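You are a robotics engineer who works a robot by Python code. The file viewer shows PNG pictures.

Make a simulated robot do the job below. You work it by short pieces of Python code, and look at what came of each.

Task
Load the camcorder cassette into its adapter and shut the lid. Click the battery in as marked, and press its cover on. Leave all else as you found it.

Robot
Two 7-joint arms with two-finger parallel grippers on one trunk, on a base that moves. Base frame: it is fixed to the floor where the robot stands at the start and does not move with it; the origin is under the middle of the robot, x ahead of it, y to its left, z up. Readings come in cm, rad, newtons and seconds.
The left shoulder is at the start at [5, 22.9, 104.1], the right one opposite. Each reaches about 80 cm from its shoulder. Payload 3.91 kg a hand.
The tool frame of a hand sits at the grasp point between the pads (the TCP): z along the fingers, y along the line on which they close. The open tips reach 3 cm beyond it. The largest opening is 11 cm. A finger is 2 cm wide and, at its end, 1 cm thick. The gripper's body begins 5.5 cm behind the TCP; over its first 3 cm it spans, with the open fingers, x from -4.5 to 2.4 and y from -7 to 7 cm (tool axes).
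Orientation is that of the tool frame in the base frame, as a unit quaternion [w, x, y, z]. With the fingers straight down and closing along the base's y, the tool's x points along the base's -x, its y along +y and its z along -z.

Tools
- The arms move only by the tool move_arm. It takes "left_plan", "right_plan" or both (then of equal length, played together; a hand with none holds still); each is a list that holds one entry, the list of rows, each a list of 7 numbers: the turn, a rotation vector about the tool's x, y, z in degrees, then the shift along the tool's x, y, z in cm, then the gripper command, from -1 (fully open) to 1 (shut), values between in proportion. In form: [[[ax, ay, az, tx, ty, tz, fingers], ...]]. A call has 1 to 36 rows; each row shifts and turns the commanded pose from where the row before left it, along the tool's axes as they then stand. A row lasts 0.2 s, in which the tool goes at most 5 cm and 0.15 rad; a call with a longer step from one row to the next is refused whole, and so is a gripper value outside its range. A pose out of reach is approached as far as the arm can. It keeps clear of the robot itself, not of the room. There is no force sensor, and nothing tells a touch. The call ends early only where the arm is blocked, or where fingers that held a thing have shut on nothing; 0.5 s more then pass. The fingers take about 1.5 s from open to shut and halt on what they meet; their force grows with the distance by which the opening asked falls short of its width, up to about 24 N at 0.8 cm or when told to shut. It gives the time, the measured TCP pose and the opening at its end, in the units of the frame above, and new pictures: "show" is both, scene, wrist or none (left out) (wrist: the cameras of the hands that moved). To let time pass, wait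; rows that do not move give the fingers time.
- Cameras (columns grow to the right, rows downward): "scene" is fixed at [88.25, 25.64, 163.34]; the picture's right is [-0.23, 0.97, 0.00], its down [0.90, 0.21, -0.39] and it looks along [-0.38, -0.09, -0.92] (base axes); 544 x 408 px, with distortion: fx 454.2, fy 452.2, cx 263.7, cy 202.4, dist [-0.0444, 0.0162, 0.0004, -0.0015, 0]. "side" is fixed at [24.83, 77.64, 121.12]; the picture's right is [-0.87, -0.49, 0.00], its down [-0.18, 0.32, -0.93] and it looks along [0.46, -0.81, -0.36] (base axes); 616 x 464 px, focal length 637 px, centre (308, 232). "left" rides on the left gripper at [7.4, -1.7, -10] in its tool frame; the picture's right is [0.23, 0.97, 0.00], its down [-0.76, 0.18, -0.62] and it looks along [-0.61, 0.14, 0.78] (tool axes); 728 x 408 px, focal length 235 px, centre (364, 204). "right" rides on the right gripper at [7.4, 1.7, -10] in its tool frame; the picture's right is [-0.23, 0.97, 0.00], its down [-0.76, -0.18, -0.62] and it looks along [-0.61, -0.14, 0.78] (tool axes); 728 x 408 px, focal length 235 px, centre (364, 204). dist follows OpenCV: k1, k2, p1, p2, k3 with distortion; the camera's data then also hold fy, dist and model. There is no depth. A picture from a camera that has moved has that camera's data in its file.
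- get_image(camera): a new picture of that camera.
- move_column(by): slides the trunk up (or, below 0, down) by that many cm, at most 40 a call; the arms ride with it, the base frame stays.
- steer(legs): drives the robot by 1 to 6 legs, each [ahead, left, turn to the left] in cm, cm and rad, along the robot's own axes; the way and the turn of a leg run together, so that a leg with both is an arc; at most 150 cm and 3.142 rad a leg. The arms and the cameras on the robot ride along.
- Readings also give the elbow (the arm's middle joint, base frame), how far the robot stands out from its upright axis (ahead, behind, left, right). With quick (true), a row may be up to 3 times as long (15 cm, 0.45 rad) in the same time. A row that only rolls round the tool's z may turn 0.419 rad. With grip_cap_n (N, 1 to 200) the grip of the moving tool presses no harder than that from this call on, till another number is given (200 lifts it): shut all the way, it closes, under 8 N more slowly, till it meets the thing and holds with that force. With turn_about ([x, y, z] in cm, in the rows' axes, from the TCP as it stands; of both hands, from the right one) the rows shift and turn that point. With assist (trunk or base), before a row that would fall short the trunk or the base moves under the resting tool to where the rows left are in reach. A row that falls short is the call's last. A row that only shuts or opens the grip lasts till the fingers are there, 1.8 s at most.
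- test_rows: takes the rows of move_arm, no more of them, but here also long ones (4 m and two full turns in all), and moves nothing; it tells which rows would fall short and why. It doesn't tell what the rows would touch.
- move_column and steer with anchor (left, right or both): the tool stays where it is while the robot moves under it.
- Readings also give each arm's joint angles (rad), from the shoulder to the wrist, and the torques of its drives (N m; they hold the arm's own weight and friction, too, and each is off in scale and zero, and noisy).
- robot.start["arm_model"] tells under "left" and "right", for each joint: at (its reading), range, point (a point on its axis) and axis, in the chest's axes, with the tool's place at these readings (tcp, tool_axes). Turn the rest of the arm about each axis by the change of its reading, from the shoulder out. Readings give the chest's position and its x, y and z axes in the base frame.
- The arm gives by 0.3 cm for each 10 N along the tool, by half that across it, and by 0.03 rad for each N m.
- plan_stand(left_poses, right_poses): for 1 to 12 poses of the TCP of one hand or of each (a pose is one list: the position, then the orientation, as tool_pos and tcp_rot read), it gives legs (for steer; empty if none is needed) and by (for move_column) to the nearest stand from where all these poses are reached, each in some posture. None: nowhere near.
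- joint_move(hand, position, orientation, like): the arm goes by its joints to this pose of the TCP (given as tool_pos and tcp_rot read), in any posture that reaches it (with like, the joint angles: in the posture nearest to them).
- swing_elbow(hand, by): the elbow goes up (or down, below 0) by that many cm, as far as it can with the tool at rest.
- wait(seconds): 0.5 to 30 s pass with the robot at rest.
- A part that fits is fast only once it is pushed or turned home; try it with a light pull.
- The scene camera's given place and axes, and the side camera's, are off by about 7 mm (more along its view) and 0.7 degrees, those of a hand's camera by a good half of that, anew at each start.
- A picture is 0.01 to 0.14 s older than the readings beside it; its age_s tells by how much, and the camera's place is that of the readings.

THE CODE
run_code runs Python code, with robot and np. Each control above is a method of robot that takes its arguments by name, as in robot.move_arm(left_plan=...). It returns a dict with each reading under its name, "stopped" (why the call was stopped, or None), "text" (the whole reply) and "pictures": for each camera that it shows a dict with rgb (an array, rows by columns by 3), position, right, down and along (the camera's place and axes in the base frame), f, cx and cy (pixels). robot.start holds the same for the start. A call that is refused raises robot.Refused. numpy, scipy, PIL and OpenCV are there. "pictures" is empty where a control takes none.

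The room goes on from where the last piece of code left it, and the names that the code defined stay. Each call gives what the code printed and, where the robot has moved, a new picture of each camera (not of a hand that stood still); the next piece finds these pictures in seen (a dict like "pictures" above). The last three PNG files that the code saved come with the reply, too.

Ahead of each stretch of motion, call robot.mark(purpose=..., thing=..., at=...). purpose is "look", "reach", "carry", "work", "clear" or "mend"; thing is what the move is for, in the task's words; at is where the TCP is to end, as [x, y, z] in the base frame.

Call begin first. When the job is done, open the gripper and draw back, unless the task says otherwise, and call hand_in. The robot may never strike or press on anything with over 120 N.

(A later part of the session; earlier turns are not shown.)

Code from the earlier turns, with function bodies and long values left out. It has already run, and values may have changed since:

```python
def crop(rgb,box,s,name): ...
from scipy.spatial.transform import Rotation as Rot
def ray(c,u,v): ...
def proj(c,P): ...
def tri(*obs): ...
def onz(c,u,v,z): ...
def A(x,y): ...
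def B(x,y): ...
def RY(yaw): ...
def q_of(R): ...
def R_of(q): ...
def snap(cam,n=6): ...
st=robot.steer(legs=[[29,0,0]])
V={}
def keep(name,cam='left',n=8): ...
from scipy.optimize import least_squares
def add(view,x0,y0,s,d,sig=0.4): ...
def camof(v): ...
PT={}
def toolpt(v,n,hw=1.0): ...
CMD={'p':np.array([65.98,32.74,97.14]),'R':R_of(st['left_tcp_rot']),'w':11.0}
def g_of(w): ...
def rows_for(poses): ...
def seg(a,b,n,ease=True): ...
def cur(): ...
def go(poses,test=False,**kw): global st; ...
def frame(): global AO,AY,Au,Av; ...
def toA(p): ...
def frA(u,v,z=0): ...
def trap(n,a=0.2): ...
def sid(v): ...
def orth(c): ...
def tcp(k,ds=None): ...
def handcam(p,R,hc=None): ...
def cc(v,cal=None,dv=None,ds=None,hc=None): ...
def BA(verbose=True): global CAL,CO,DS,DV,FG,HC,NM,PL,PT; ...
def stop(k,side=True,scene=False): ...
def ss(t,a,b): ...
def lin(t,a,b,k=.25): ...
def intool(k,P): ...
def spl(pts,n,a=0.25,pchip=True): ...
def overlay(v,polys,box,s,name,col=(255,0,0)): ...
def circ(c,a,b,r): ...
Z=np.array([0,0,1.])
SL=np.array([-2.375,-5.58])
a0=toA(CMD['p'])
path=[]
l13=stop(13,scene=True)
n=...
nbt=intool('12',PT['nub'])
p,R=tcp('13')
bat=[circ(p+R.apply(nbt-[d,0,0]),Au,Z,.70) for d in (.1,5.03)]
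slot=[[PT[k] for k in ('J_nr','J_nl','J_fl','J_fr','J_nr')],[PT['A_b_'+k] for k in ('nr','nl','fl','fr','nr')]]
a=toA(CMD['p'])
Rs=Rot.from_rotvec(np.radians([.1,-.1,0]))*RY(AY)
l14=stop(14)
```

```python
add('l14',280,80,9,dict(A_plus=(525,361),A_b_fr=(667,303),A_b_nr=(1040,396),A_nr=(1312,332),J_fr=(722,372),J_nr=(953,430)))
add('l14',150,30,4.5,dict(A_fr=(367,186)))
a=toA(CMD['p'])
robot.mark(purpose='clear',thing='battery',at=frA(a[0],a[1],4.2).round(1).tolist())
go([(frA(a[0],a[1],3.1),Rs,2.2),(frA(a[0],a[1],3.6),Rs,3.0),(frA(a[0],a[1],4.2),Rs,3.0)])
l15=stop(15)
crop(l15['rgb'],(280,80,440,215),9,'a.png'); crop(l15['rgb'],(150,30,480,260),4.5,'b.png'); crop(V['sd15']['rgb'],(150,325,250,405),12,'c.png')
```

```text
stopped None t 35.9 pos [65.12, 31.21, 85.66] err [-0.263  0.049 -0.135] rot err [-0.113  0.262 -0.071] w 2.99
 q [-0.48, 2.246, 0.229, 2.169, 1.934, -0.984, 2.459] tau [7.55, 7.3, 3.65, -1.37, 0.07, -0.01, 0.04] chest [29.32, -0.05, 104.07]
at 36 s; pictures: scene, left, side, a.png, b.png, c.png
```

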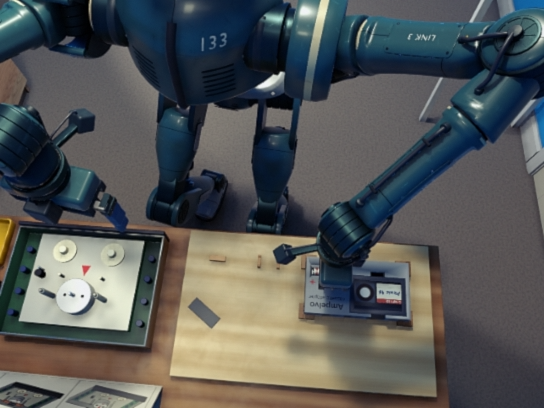

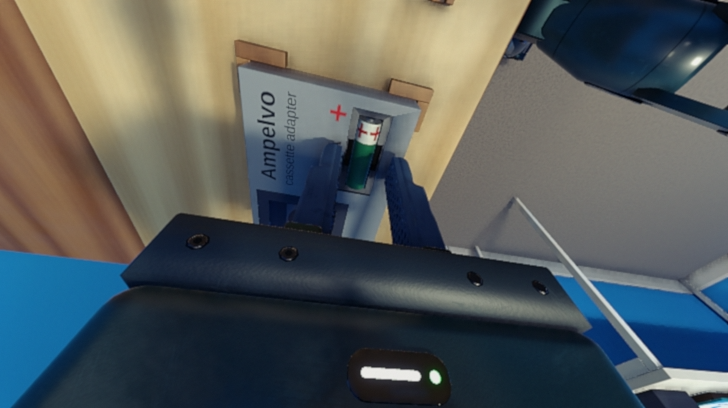

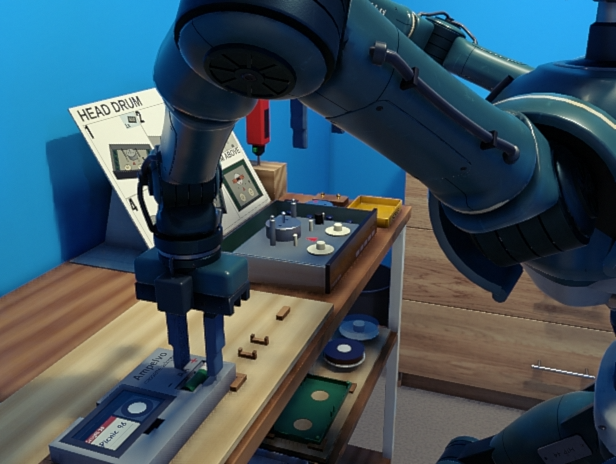

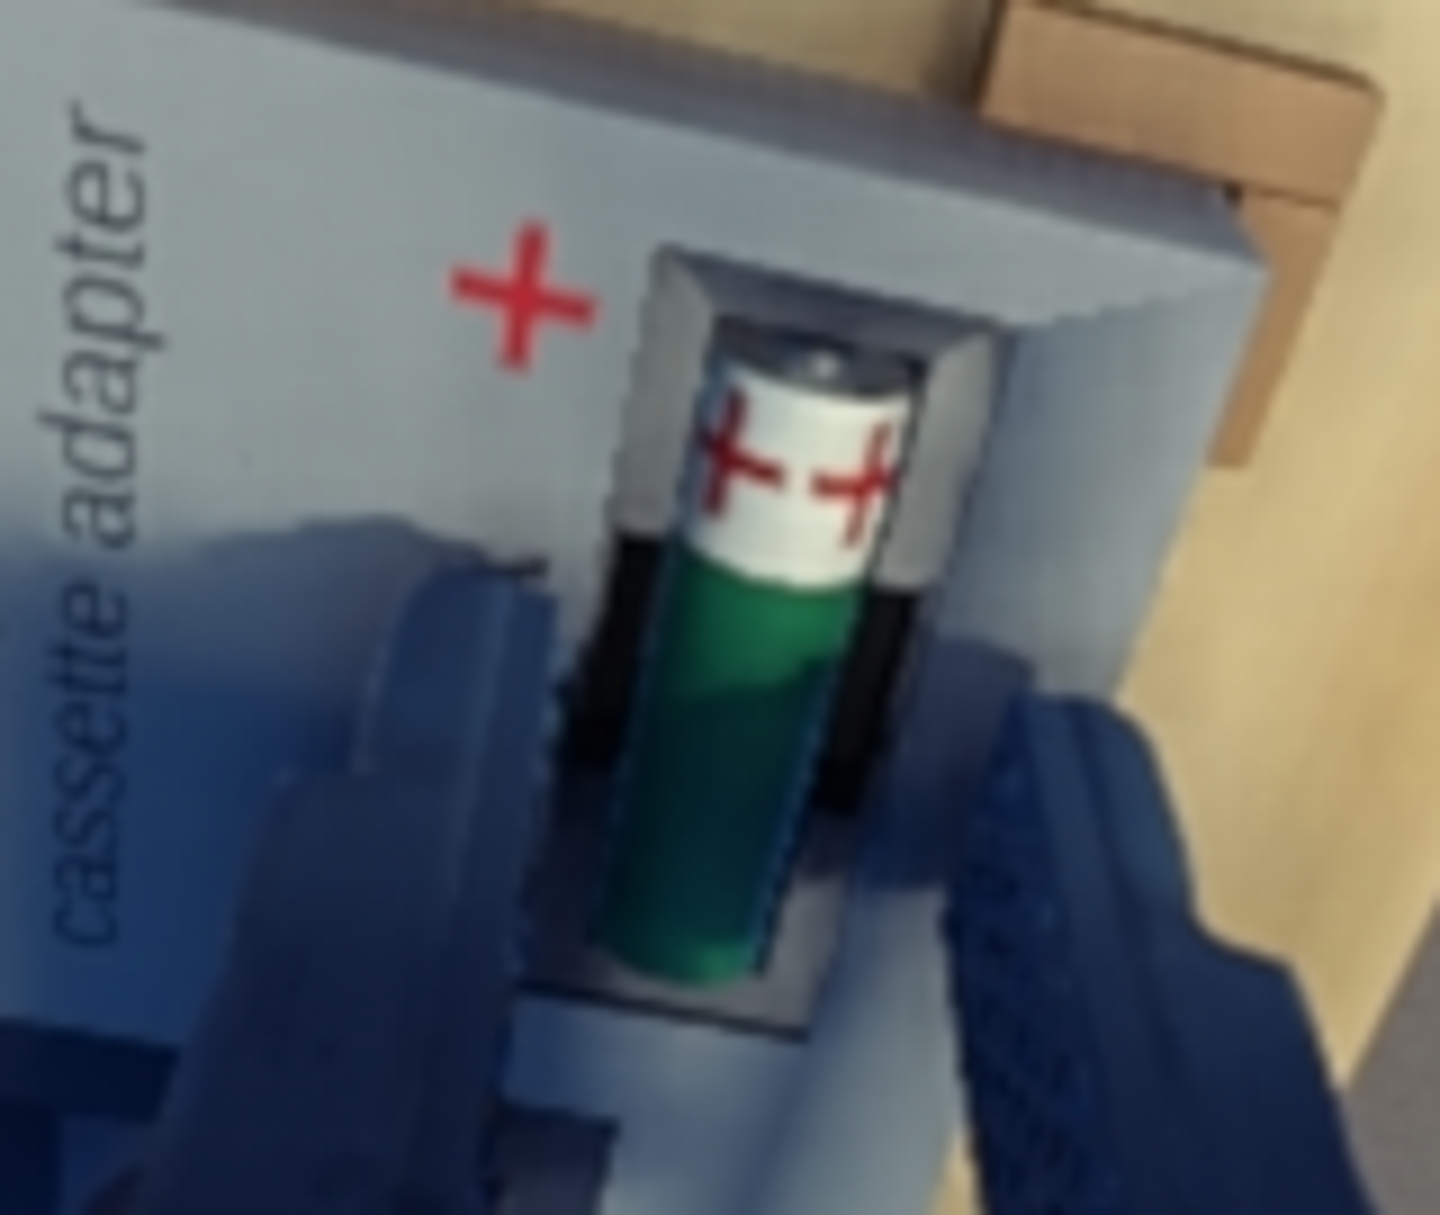

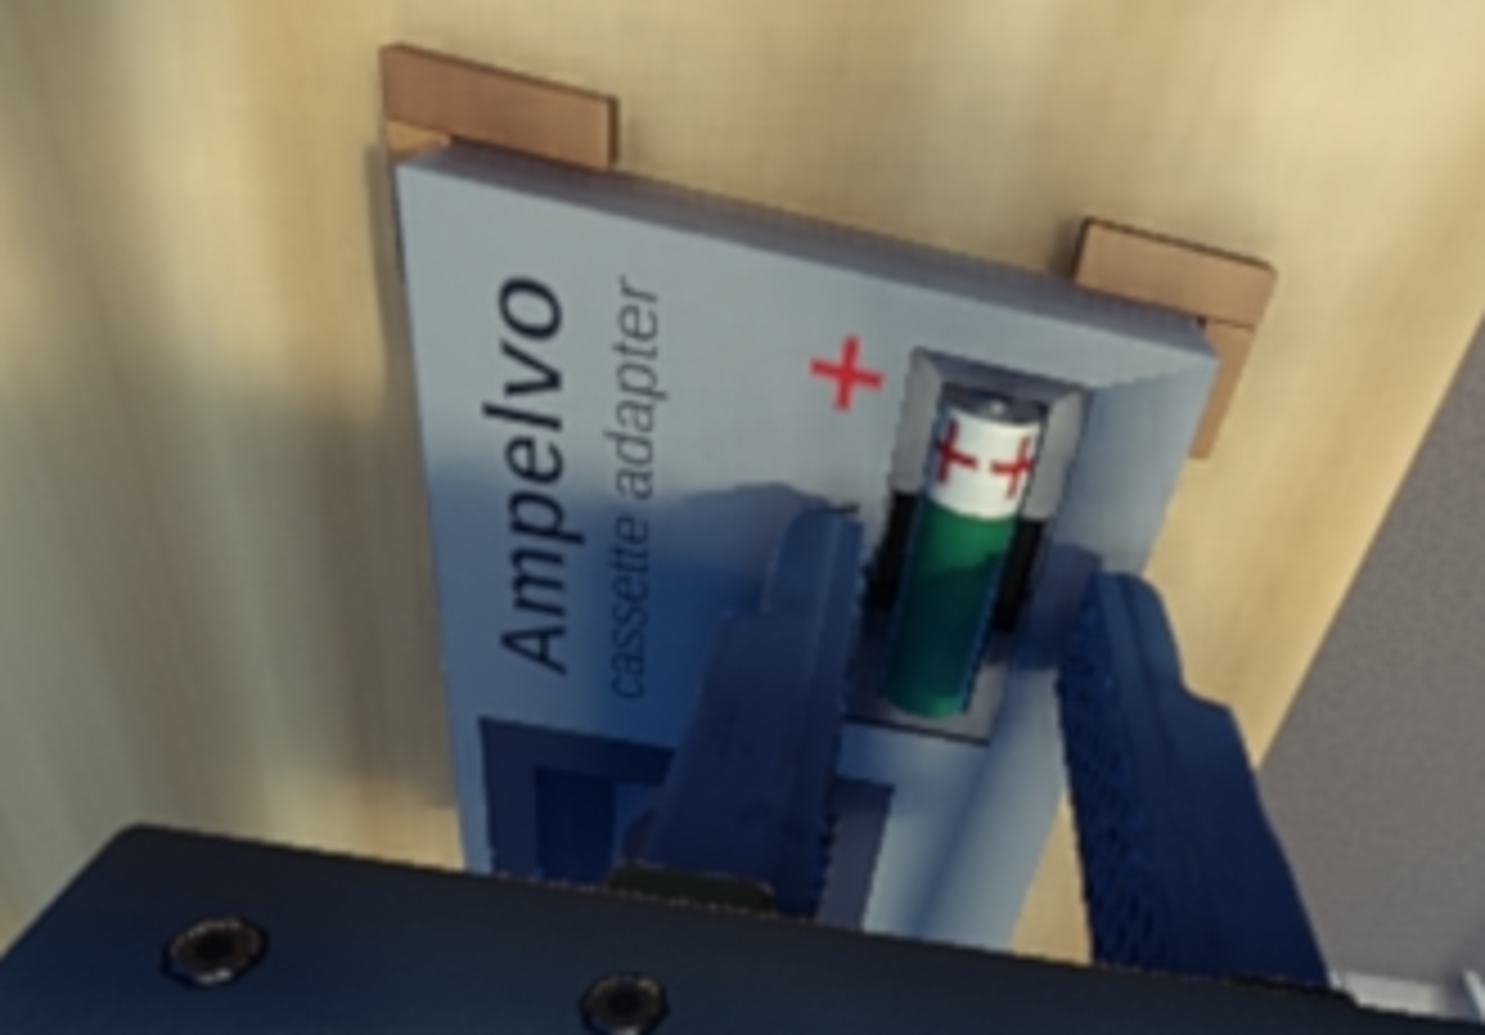

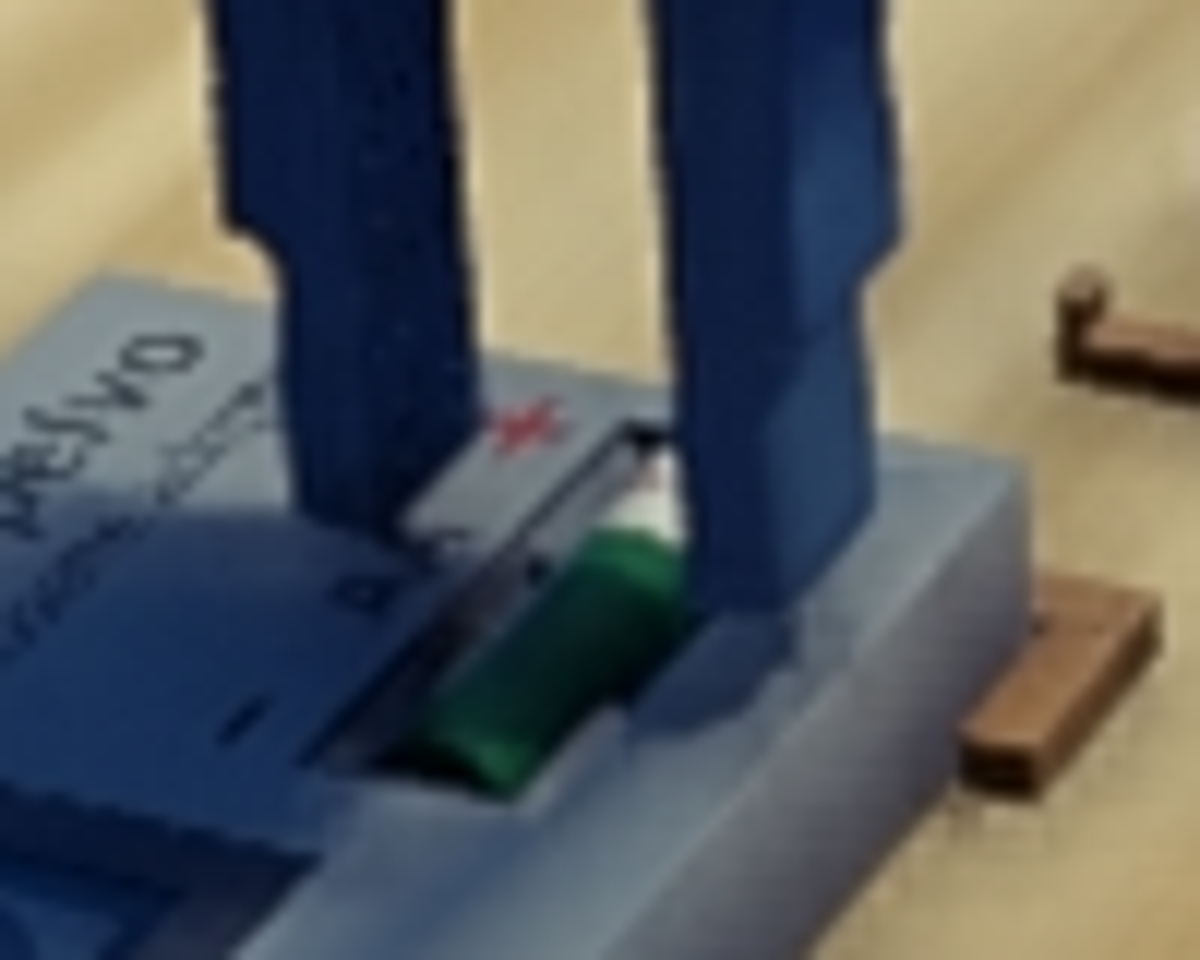

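```python
add('l15',280,80,9,dict(A_plus=(524,297),A_b_fr=(660,240),A_b_nr=(1015,326),A_nr=(1272,268),A_b_nl=(808,1044),T_pm=(558,595),T_pp=(1020,690)))
add('l15',150,30,4.5,dict(A_fr=(394,164),A_bay_nr=(895,787)))
BA(False); print(toA(tcp('15')[0])-toA(CMD['p']))
off=toA(tcp('15')[0])-toA(CMD['p'])
a=toA(CMD['p']); ut=-4.33-off[0]
robot.mark(purpose='work',thing='battery',at=frA(-4.33,-5.58,2.7).round(1).tolist())
W=[(a[0]+(ut-a[0])*s,h) for s,h in ((.25,4.2),(.65,4.1),(.93,3.85),(1,3.5),(1,3.1),(1,2.75),(1,2.4),(1,2.1))]
go([(frA(u,-5.6,h),Rs,3.0) for u,h in W])
l16=stop(16); l16['cmd']=None; print(toA(st['left_tool_pos']))
crop(l16['rgb'],(260,70,420,205),9,'a.png'); crop(l16['rgb'],(150,30,480,260),4.5,'b.png'); crop(V['sd16']['rgb'],(150,325,250,405),12,'c.png')
```

```text
l1 rms 0.27 [('w1', [0.3, -0.9])]
l10 rms 0.31 []
l11 rms 0.25 []
l12 rms 0.39 [('A_nr', [1.1, -0.0])]
l13 rms 0.30 []
l14 rms 0.44 [('A_b_nr', [1.2, -0.3])]
l15 rms 0.31 []
l2 rms 0.34 [('C_nr', [0.6, -0.9])]
l3 rms 0.25 []
l4 rms 0.21 []
l5 rms 0.24 []
l6 rms 0.21 []
l7 rms 0.24 [('T_pm', [-0.9, -0.4])]
l8 rms 0.19 []
r0 rms 0.29 []
r1 rms 0.23 []
sc0 rms 0.23 []
sd0 rms 0.25 []
sd1 rms 0.31 []
sd11 rms 0.18 []
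sd2 rms 0.27 []
sd3 rms 0.25 []
sd7 rms 0.31 []
HC [-0.195 -0.045 -0.055 -0.194 -0.009  0.513] [0.026 0.022 0.025 0.098 0.071 0.054] CO [-0.061  0.019 -0.026] FG [0.95  0.086]
{'A': (81.612, 0.029), 'B': (79.054, 0.078), 'C': (81.109, 0.034), 'J': (81.257, 0.034), 'K': (79.233, 0.052), 's': (81.409, 0.044)}
12 [65.439 20.437 83.196] [  0.143   0.033 -80.66 ] (array([-0.025,  0.045, -0.023]), array([ 0.169, -0.162,  0.277]))
13 [65.229 31.263 85.589] [ 0.007  0.269 99.135] (array([-0.113,  0.037, -0.01 ]), array([-0.177,  0.158, -0.028]))
14 [65.269 31.145 84.687] [ 0.051  0.159 99.041] (array([-0.113, -0.016, -0.008]), array([-0.178,  0.225, -0.113]))
15 [65.173 31.195 85.692] [ 0.05   0.22  99.021] (array([-0.21 ,  0.034, -0.103]), array([-0.219,  0.259, -0.133]))
AO [66.757 37.124 81.599] 99.17564053138554
[-0.202  0.067 -0.103]
stopped None t 37.8 pos [63.47, 30.78, 84.22] err [-0.104 -0.157  0.521] rot err [ 0.013 -0.297 -0.233] w 2.92
 q [-0.473, 2.234, 0.183, 2.236, 1.857, -0.934, 2.524] tau [3.36, 6.99, 1.09, -0.52, -0.28, 0.31, 0.08] chest [29.2, -0.07, 104.11]
[-4.256 -5.739  2.621]
at 38 s; pictures: scene, left, side, a.png, b.png, c.png
```

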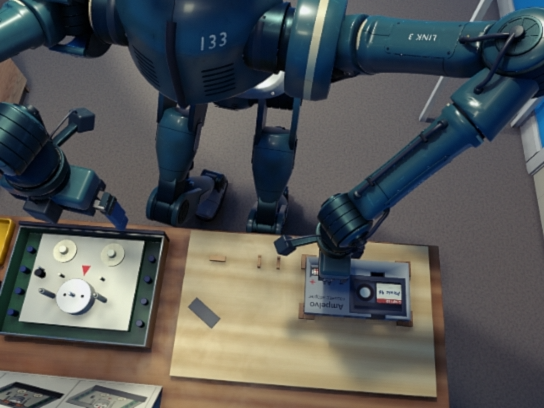

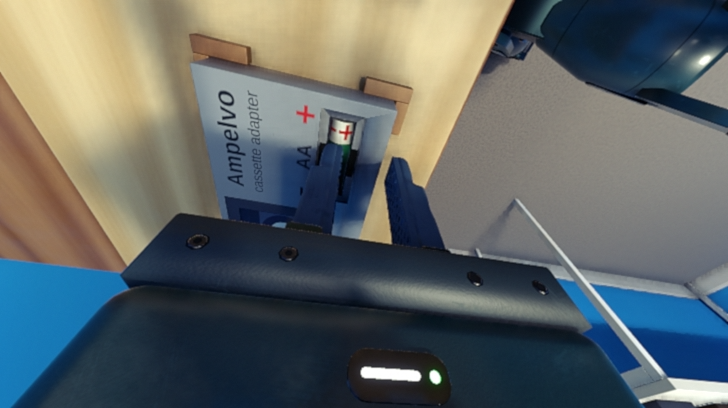

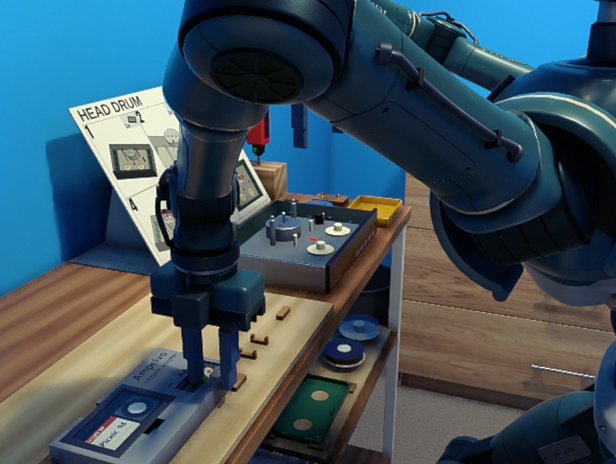

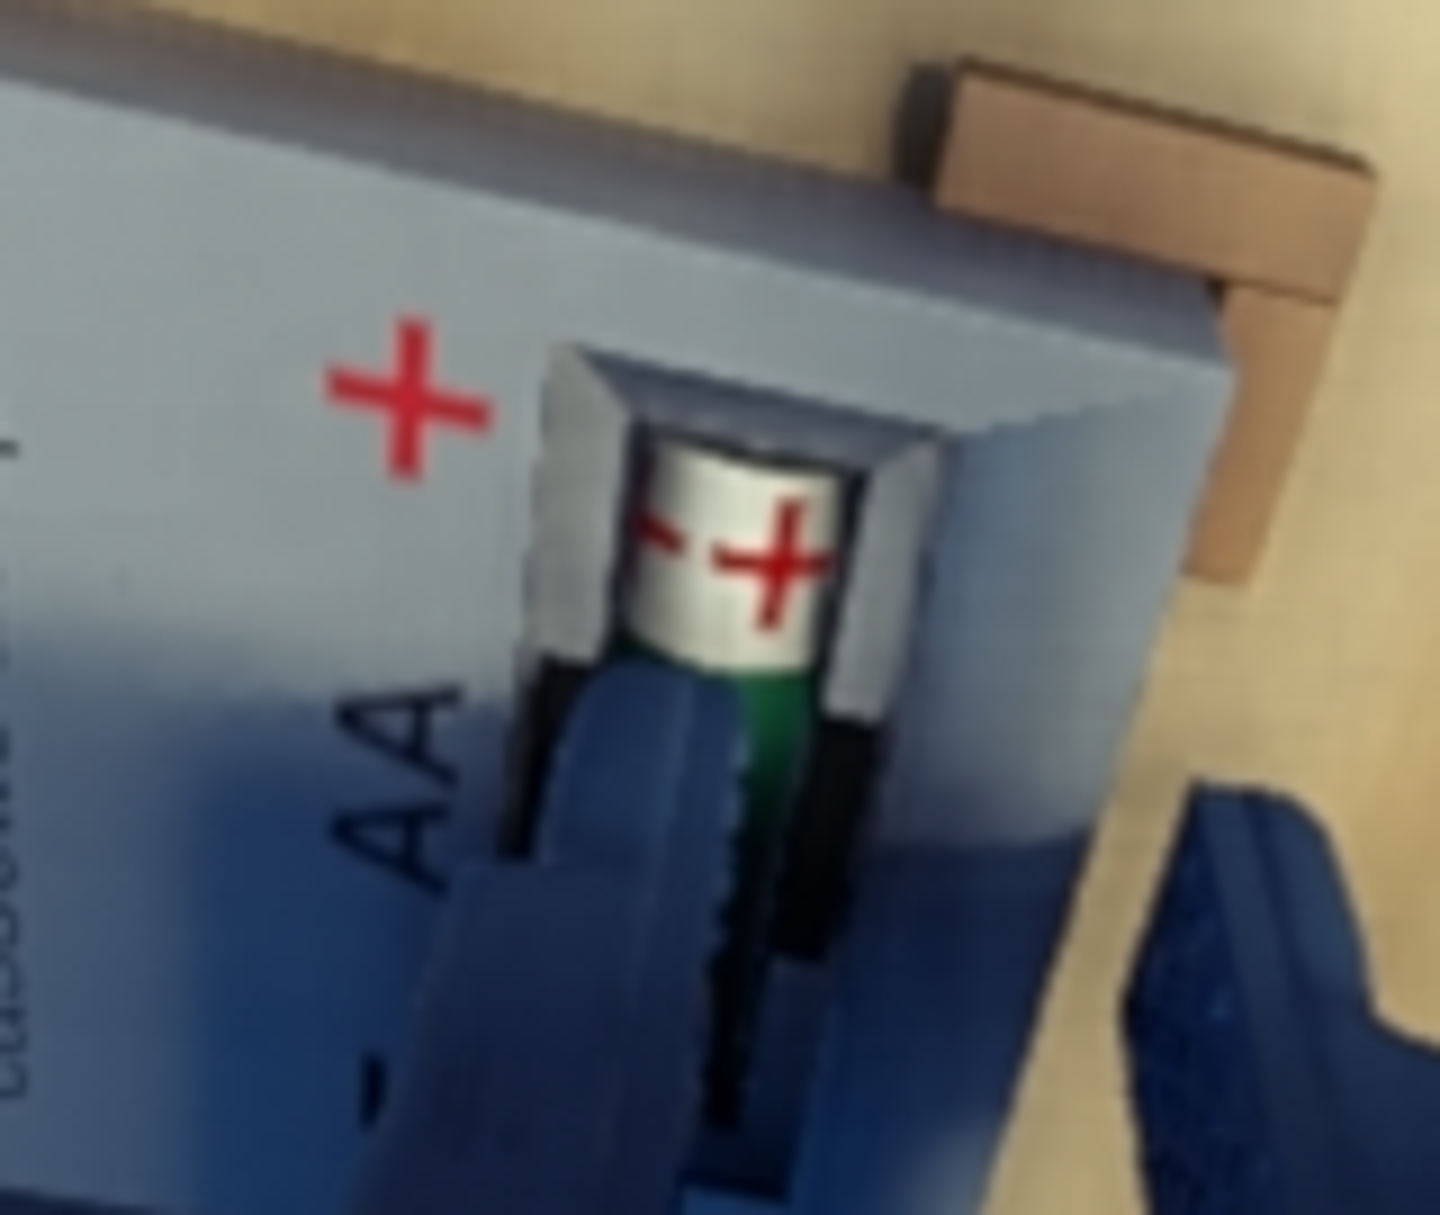

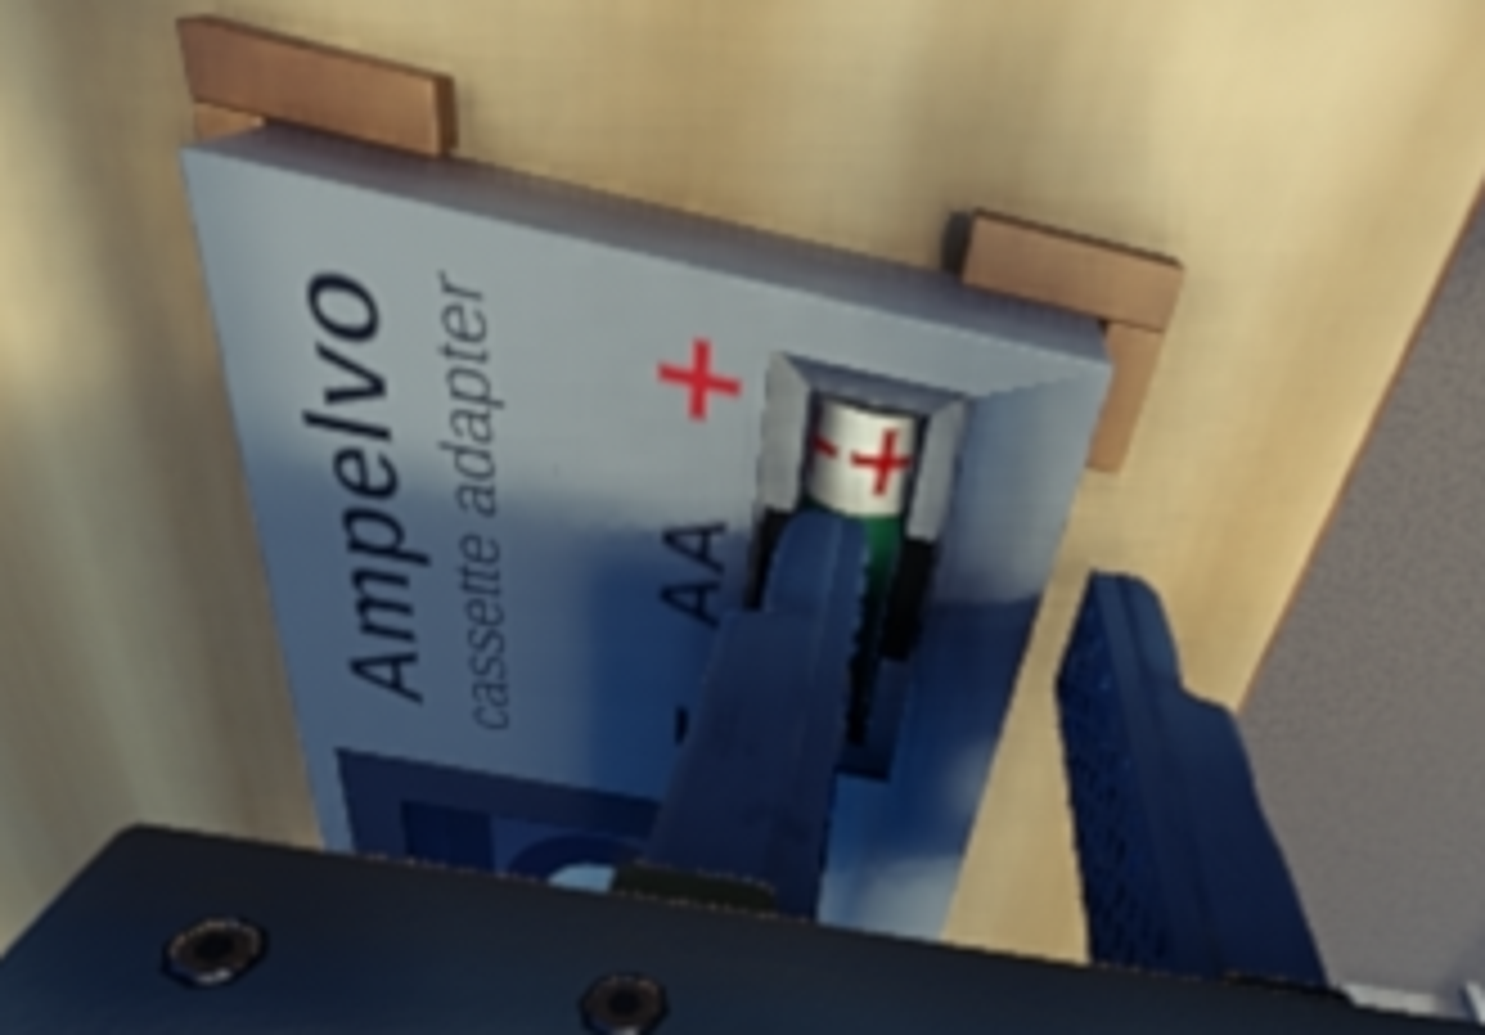

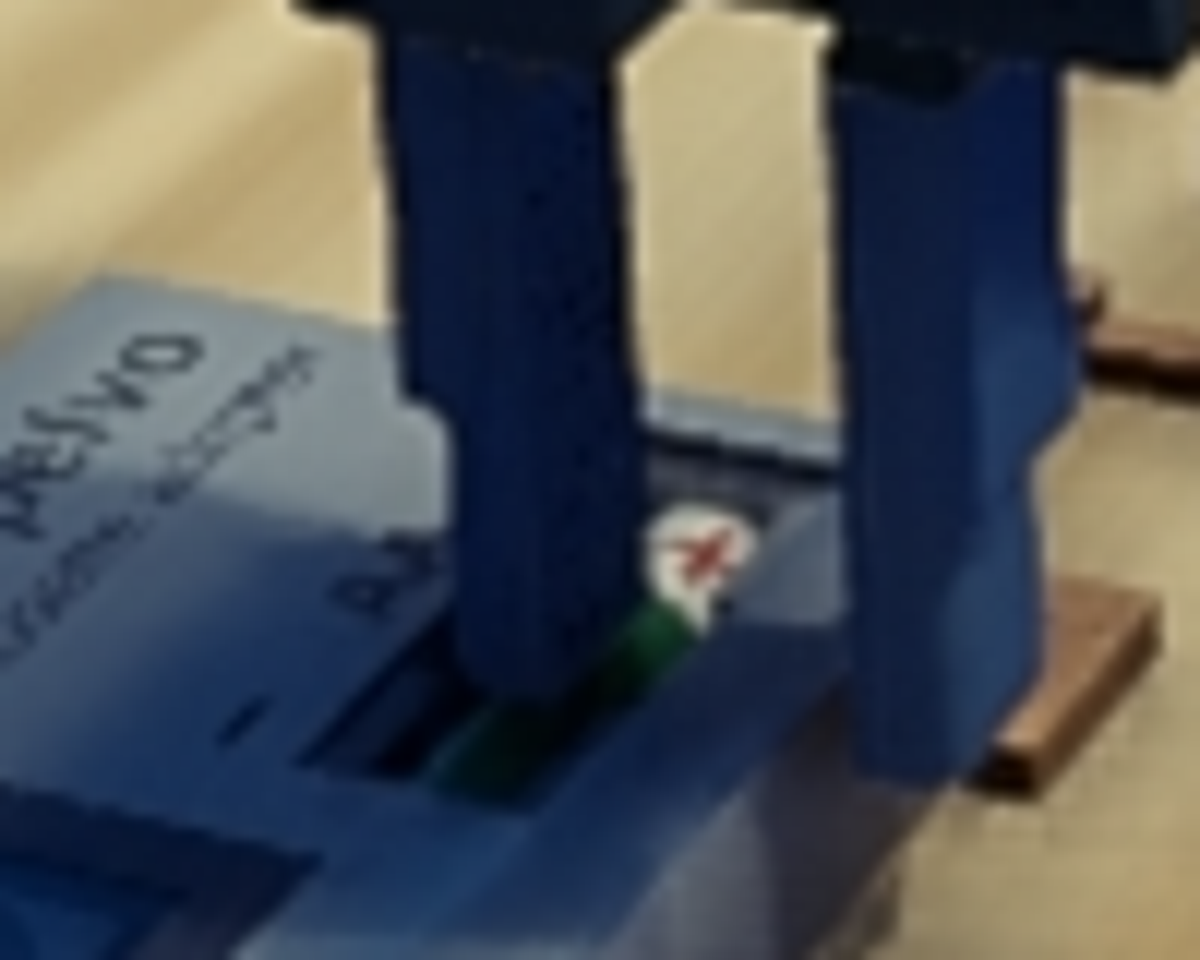

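```python
add('l16',260,70,9,dict(A_plus=(410,399),A_b_fr=(555,336),A_b_nr=(955,430),A_nr=(1237,368),J_fr=(630,410),J_nr=(868,472),T_pp=(1194,779),T_mp=(1119,1010,.8)))
add('l16',150,30,4.5,dict(A_fr=(179,147),A_b_nl=(888,781)))
BA(False); print(toA(tcp('16')[0]))
def onu(v,x,y,u):
    o,d=ray(cc(v),x,y); return toA(o+d*(u-toA(o)[0])/(d@Au))
print('floor',onu('l6',60+900/6,447/6,-1.61),onu('l10',1000/5,507/5,-1.61),onu('l5',100+900/7,470/7,-1.61))
print('plus on battery',toA(tri((cc('l16'),260+782/9,70+565/9),(cc('sd16'),150+705/12,325+555/12))[0]))
AM=robot.start['arm_model']['left']
def fk(q,chest):
    R=Rot.identity();t=np.zeros(3);pts=[]
    for i in range(7):
        p=np.array(AM['point'][i]);pts.append(R.apply(p)+t+chest);r=Rot.from_rotvec(np.array(AM['axis'][i])*(q[i]-AM['at'][i]))
        t=t+R.apply(p-r.apply(p));R=R*r
    return R.apply(AM['tcp'])+t+chest,R*Rot.from_matrix(np.array(AM['tool_axes']).T),pts
ch=np.array(st['chest position']);q0=np.array(st['left_joint angles']);print(fk(q0,ch)[0],st['left_tool_pos'],st['left_elbow'])
lo,hi=np.array(AM['range']).T
def ik(p,R,chest,q0):
    def f(q):
        a,b,_=fk(q,chest);m=np.minimum(q-lo,hi-q)
        return np.r_[(a-p)*3,(b*R.inv()).as_rotvec()*100,np.maximum(0,.3-m)*3,(q-q0)*.1]
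    s=least_squares(f,q0);return s.x,np.minimum(s.x-lo,hi-s.x).min(),np.linalg.norm(s.fun[:6]),fk(s.x,chest)[2][3]
K=np.mean([PT['K_%d'%i] for i in(1,2,3,4)],0);d=PT['K_3']+PT['K_4']-PT['K_1']-PT['K_2'];KY=np.degrees(np.arctan2(d[1],d[0]));print(K,KY,np.linalg.norm(d)/2,np.linalg.norm(PT['K_3']-PT['K_4']-PT['K_1']+PT['K_2'])/2)
for dc in ([0,0,0],[0,-8,0],[0,-12,0],[0,-15,0],[0,0,-8],[0,0,-14],[0,0,8]):
    print(dc,*ik(K+[0,0,2.9],RY(KY),ch+dc,q0)); print('    ',*ik(frA(*SL,3),RY(AY),ch+dc,q0))
go([(frA(-4.2,-5.6,5),Rs,4),(K+[0,0,6],RY(KY),4),(K+[0,0,2.9],RY(KY),4)],test=True)
```

```text
l1 rms 0.27 [('w1', [0.3, -0.9])]
l10 rms 0.32 [('J_nr', [0.3, -0.9])]
l11 rms 0.26 []
l12 rms 0.40 [('A_nr', [1.0, 0.1])]
l13 rms 0.28 []
l14 rms 0.41 [('A_b_nr', [1.1, -0.3])]
l15 rms 0.29 []
l16 rms 0.29 []
l2 rms 0.34 [('C_nr', [0.6, -0.9])]
l3 rms 0.25 []
l4 rms 0.21 []
l5 rms 0.25 []
l6 rms 0.23 []
l7 rms 0.24 [('T_pm', [-0.9, -0.4])]
l8 rms 0.20 []
r0 rms 0.29 []
r1 rms 0.23 []
sc0 rms 0.23 []
sd0 rms 0.25 []
sd1 rms 0.32 []
sd11 rms 0.19 []
sd2 rms 0.28 []
sd3 rms 0.24 []
sd7 rms 0.31 []
HC [-0.196 -0.048 -0.056 -0.194 -0.001  0.512] [0.025 0.021 0.024 0.096 0.071 0.054] CO [-0.06   0.018 -0.031] FG [0.95  0.087]
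{'A': (81.602, 0.029), 'B': (79.046, 0.077), 'C': (81.102, 0.034), 'J': (81.251, 0.034), 'K': (79.224, 0.052), 's': (81.401, 0.044)}
13 [65.229 31.258 85.584] [ 0.007  0.27  99.137] (array([-0.113,  0.032, -0.015]), array([-0.177,  0.158, -0.026]))
14 [65.269 31.14  84.681] [ 0.052  0.159 99.045] (array([-0.113, -0.021, -0.014]), array([-0.177,  0.225, -0.11 ]))
15 [65.174 31.19  85.684] [ 0.048  0.221 99.024] (array([-0.208,  0.029, -0.111]), array([-0.221,  0.259, -0.131]))
16 [63.518 30.916 84.319] [-0.303 -0.402 98.952] None
AO [66.759 37.124 81.589] 99.17409089917908
[-4.189 -5.612  2.731]
floor [-1.61  -5.933 -1.789] [-1.61  -6.708 -1.585] [-1.61  -6.18  -1.502]
plus on battery [-2.691 -7.386 -0.404]
[63.538 30.9   84.217] [63.47, 30.78, 84.22] [44.94, 47.03, 120.19]
[77.274 11.125 79.224] 62.9502350916648 5.976501383454974 2.3574673406192566
[0, 0, 0] [-1.18   2.745  0.93   1.632  1.943 -1.098  2.125] -0.17946368251977285 0.06519876757235449 [ 61.668  33.321 114.139]
     [-0.517  2.25   0.228  2.163  1.907 -0.955  2.473] 0.31562087551309004 3.440778239721193e-05 [ 45.704  46.667 120.377]
[0, -8, 0] [-1.099  2.572  0.804  1.697  1.95  -1.062  1.973] -0.006770374675566959 0.04616752952159935 [ 58.79   30.323 115.085]
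     [-0.331  2.09   0.007  2.047  1.888 -1.049  2.212] 0.46622586964119295 0.00011932395473415173 [ 41.1    41.746 118.005]
[0, -12, 0] [-1.056  2.497  0.733  1.705  1.961 -1.049  1.879] 0.06876120618510217 0.03744603207509013 [ 57.204  28.39  115.407]
     [-0.245  2.055 -0.108  1.964  1.907 -1.069  2.072] 0.5105108886288767 0.00017910279730418908 [ 39.589  38.367 117.445]
[0, -15, 0] [-1.023  2.446  0.676  1.699  1.973 -1.042  1.802] 0.11982230019195139 0.03117819822269623 [ 56.017  26.739 115.584]
     [-0.198  2.04  -0.18   1.892  1.93  -1.079  1.966] 0.5260266630852977 0.00021646350899711585 [ 38.828  35.65  117.141]
[0, 0, -8] [-1.076  2.7    1.048  1.623  2.018 -1.28   2.095] -0.13444498458851317 0.05557287389148014 [ 60.     34.508 108.882]
     [-0.307  2.231  0.281  2.13   2.081 -1.181  2.385] 0.33424884799293064 8.238553428088512e-05 [ 41.924  46.969 114.077]
[0, 0, -14] [-1.02   2.686  1.147  1.571  2.065 -1.429  2.072] -0.12039100724145735 0.05175768680457997 [ 59.036  34.83  104.403]
     [-0.206  2.243  0.348  2.057  2.197 -1.345  2.335] 0.32245932653000864 0.00011437228479394287 [ 40.097  46.658 109.152]
[0, 0, 8] [-1.316  2.809  0.835  1.572  1.869 -0.941  2.149] -0.24380989126259145 0.07900105710159996 [ 63.367  31.535 118.325]
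     [-0.806  2.266  0.258  2.12   1.692 -0.781  2.606] 0.2998414013277011 0.00010919877311279836 [ 50.148  46.313 124.733]
left hand would fall short: row 2, 3 (row 2: joint 1, 2 at its end (1 is at the shoulder); short by 4.2 cm and 0.105 rad; another posture of the arm reaches the last pose; with assist the robot looks for a place from which the rows are in reach)
at 38 s; pictures: scene, side
```

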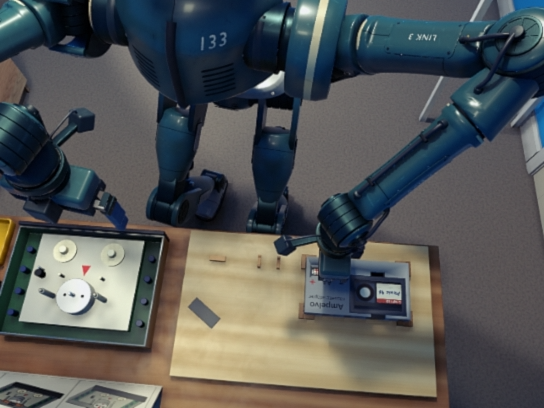

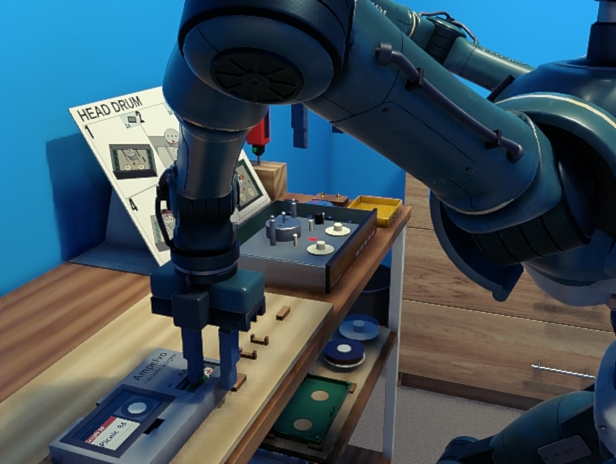

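```python
print('dresser',onz(cc('sc0'),27,82,0),onz(cc('sd0'),400,385,0),'tool block',onz(cc('sd0'),270,200,78),'tray',onz(cc('sd0'),375,215,78),'card top',tri((cc('sd0'),68,109),(cc('sd0'),68,109.1))[0]*0,onz(cc('sd0'),165,276,78))
robot.mark(purpose='reach',thing='battery cover',at=(K+[0,0,2.9]).round(1).tolist())
p0=CMD['p'].copy();p1=np.array([75.2,28.1,87.0]);n=9;path=[]
for i in range(1,n+1):
    t=i/n;s=ss(t,.18,1);path.append((p0+(p1-p0)*[s,s,ss(t,-.08,.45)],RY(AY+(KY-AY)*lin(t,.18,1,.25)),3.0 if i<3 else 4.0))
print(np.abs(np.array(rows_for(path))).max(0))
go(path)
l17=stop(17,scene=True)
crop(V['sd17']['rgb'],(150,325,250,405),12,'c.png');crop(l17['rgb'],(430,60,728,260),5,'a.png')
```

```text
dresser [ -11.682 -109.846    0.   ] [ 86.543 -91.749  -0.   ] tool block [ 98.631 -35.201  78.   ] tray [ 74.19  -37.215  78.   ] card top [0. 0. 0.] [91.923  6.919 78.   ]
[0.115 0.083 6.545 0.606 2.502 1.061 0.455]
stopped None t 40.1 pos [75.1, 27.93, 86.92] err [-0.1  -0.17 -0.08] rot err [-0.022  0.255 -0.02 ] w 3.99
 q [-0.808, 2.412, 0.557, 1.789, 2.075, -1.082, 1.742] tau [10.43, 4.62, 3.89, -1.97, 0.0, 0.06, 0.09] chest [29.37, 0.08, 104.03]
at 40 s; pictures: scene, left, side, c.png, a.png
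```

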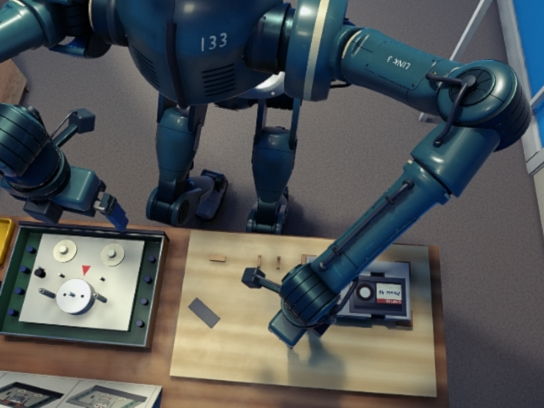

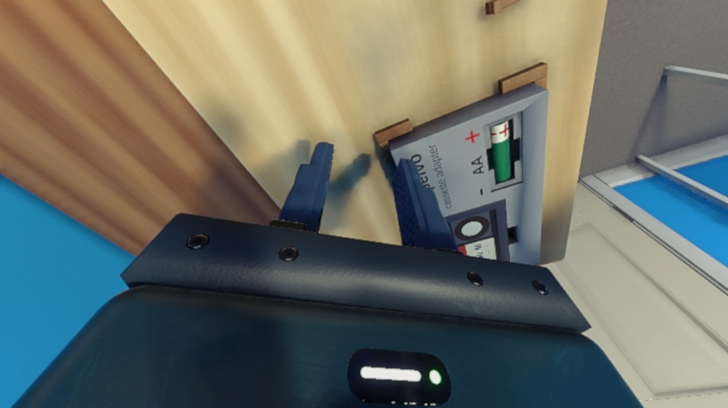

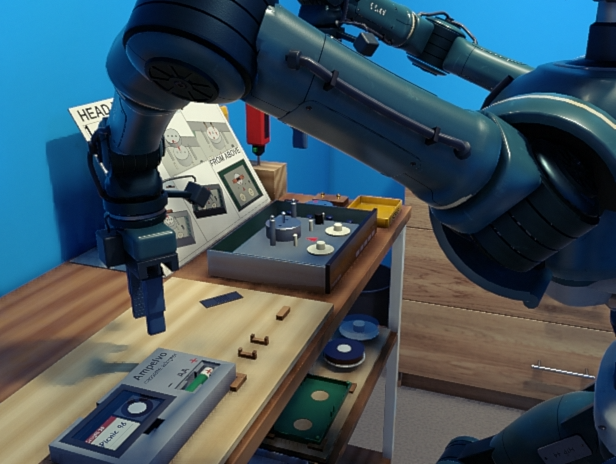

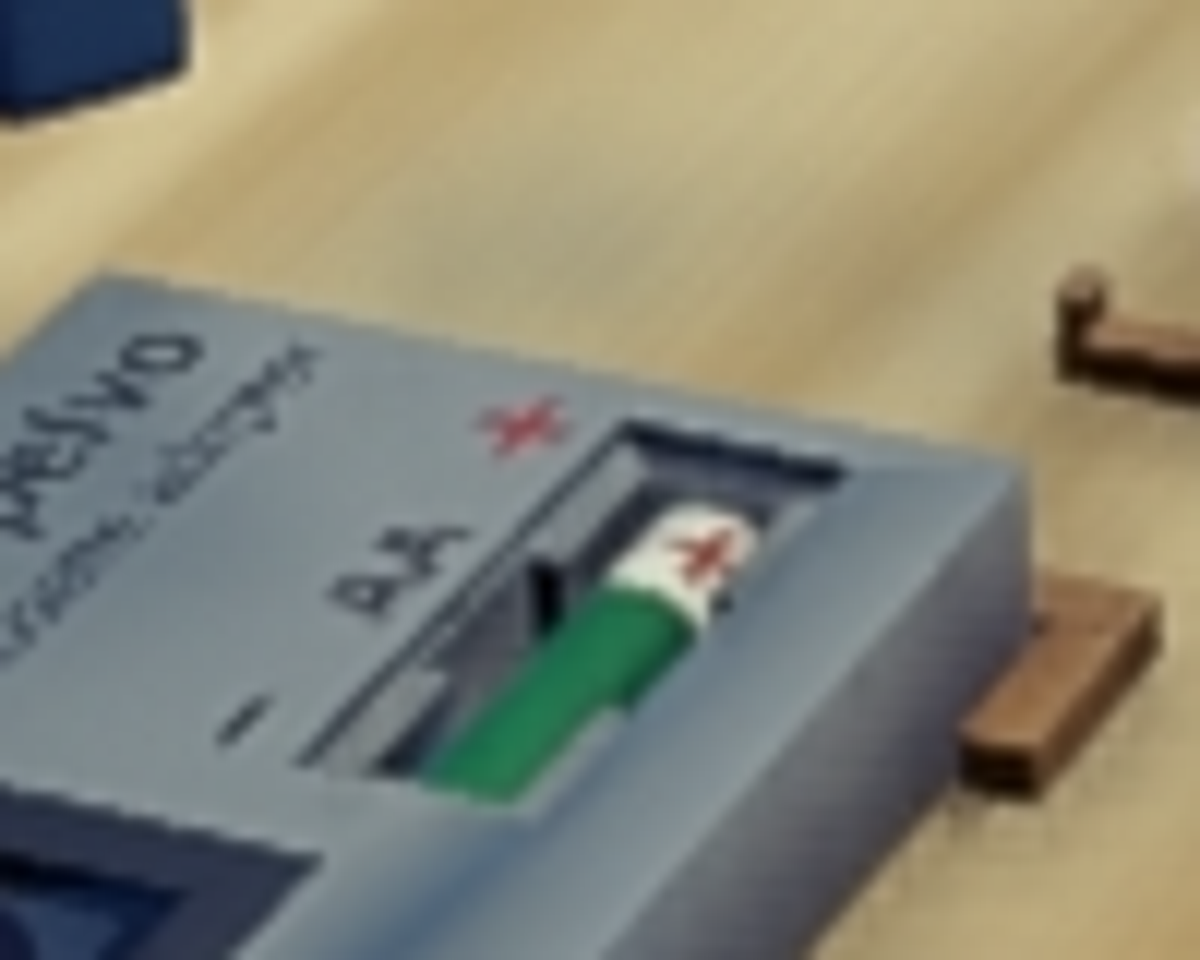

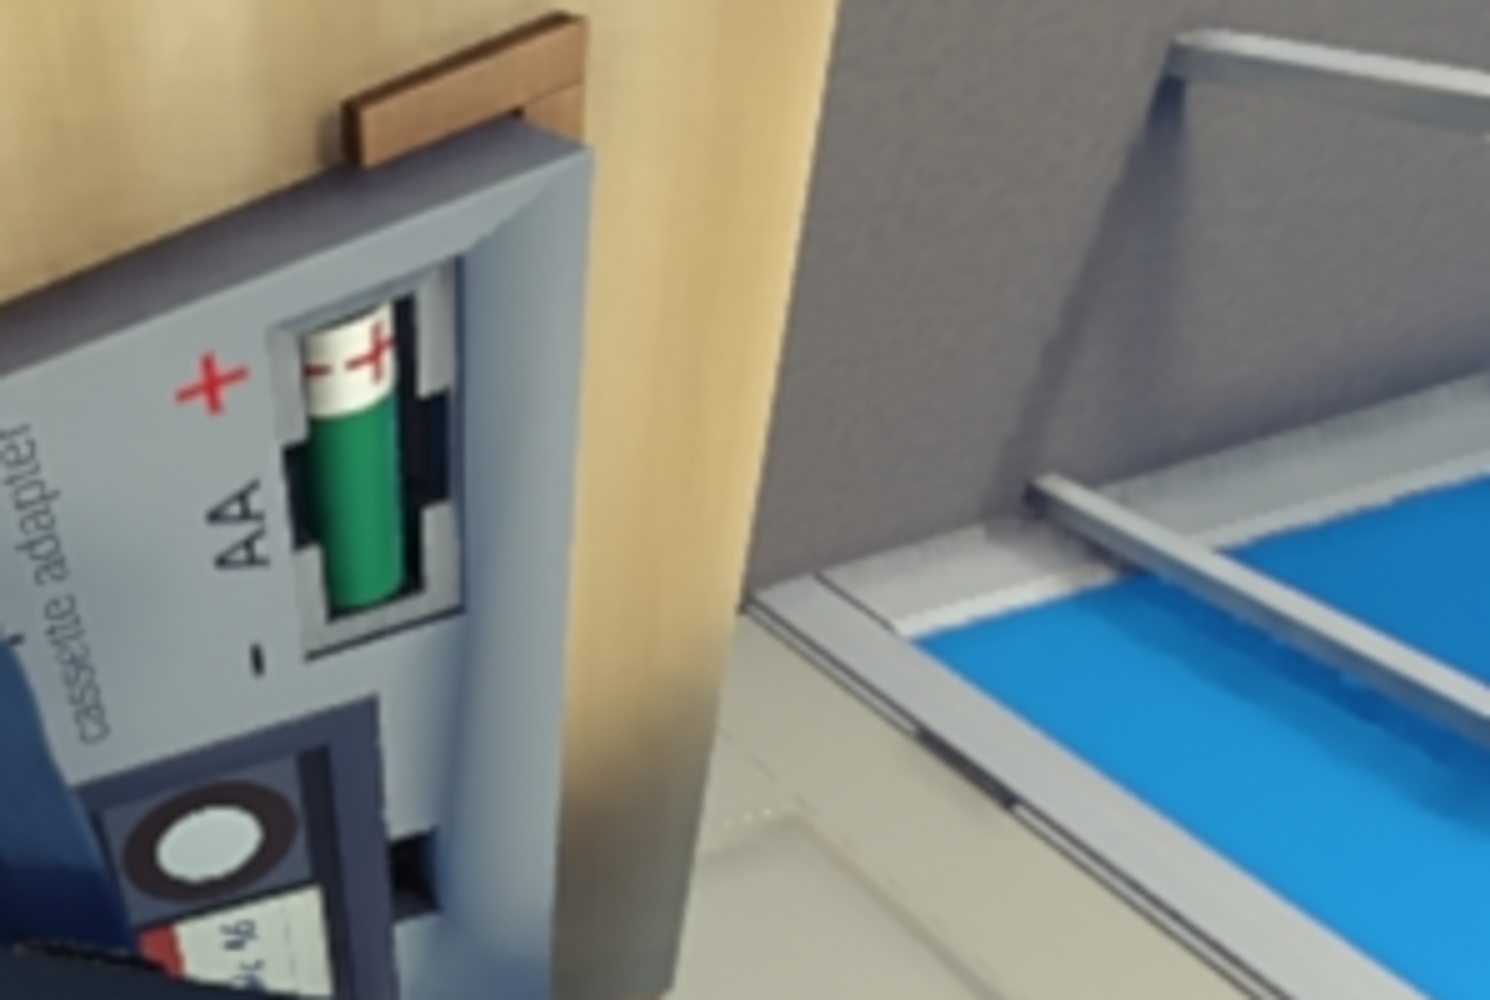

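```python
add('l17',430,60,5,dict(A_plus=(212,385),A_minus=(258,660),A_b_fr=(268,328),A_b_nr=(466,248),A_b_fl=(304,663),A_b_nl=(466,611),A_nr=(595,150),J_nr=(416,292),J_nl=(425,593),J_fl=(329,621),J_fr=(297,338),J_n1=(419,401),J_n2=(424,511),J_f1=(308,441),J_f2=(320,543),A_bay_nr=(378,694)))
robot.mark(purpose='reach',thing='battery cover',at=(K+[0,0,2.9]).round(1).tolist())
st_old=st
st=robot.steer(legs=[[2,-17,0]])
print(st['text'])
l18=stop(18,scene=True); l18['cmd']=None
crop(l18['rgb'],(290,60,450,200),9,'a.png');crop(V['sd18']['rgb'],(170,240,300,330),10,'c.png')
```

```text
time: 42.3
left_tool_pos: [77.04, 11.28, 86.95]
left_tcp_rot: [-0.001, -0.523, 0.852, 0.001]
left_grip_width: 3.99
left_joint angles: [-0.806, 2.412, 0.555, 1.791, 2.073, -1.08, 1.744]
left_joint torques: [10.41, 4.15, 3.98, -2.11, 0.08, 0.03, 0.03]
left_elbow: [54.48, 25.87, 119.54]
right_tool_pos: [72.44, -23.13, 103.27]
right_tcp_rot: [0.0, 0.001, 1.0, 0.001]
right_grip_width: 11.0
right_joint angles: [1.84, 0.412, -1.321, 1.679, -1.274, 1.888, -1.794]
right_joint torques: [11.36, -0.85, 5.81, -1.86, 0.02, 0.22, 0.16]
right_elbow: [64.4, -50.24, 112.15]
trunk travel left (down, up): [-26.1, 24.2]
robot x, y, heading: [31.14, -17.09, 0.003]
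stands out: [52.0, 29.5, 50.3, 39.9]
chest position: [31.19, -16.88, 104.11]
chest axes: [[1.0, 0.0, 0.0001], [0.0, 1.0, -0.0002], [-0.0001, 0.0002, 1.0]]
at 42 s; pictures: scene, right, left, side, a.png, c.png
```

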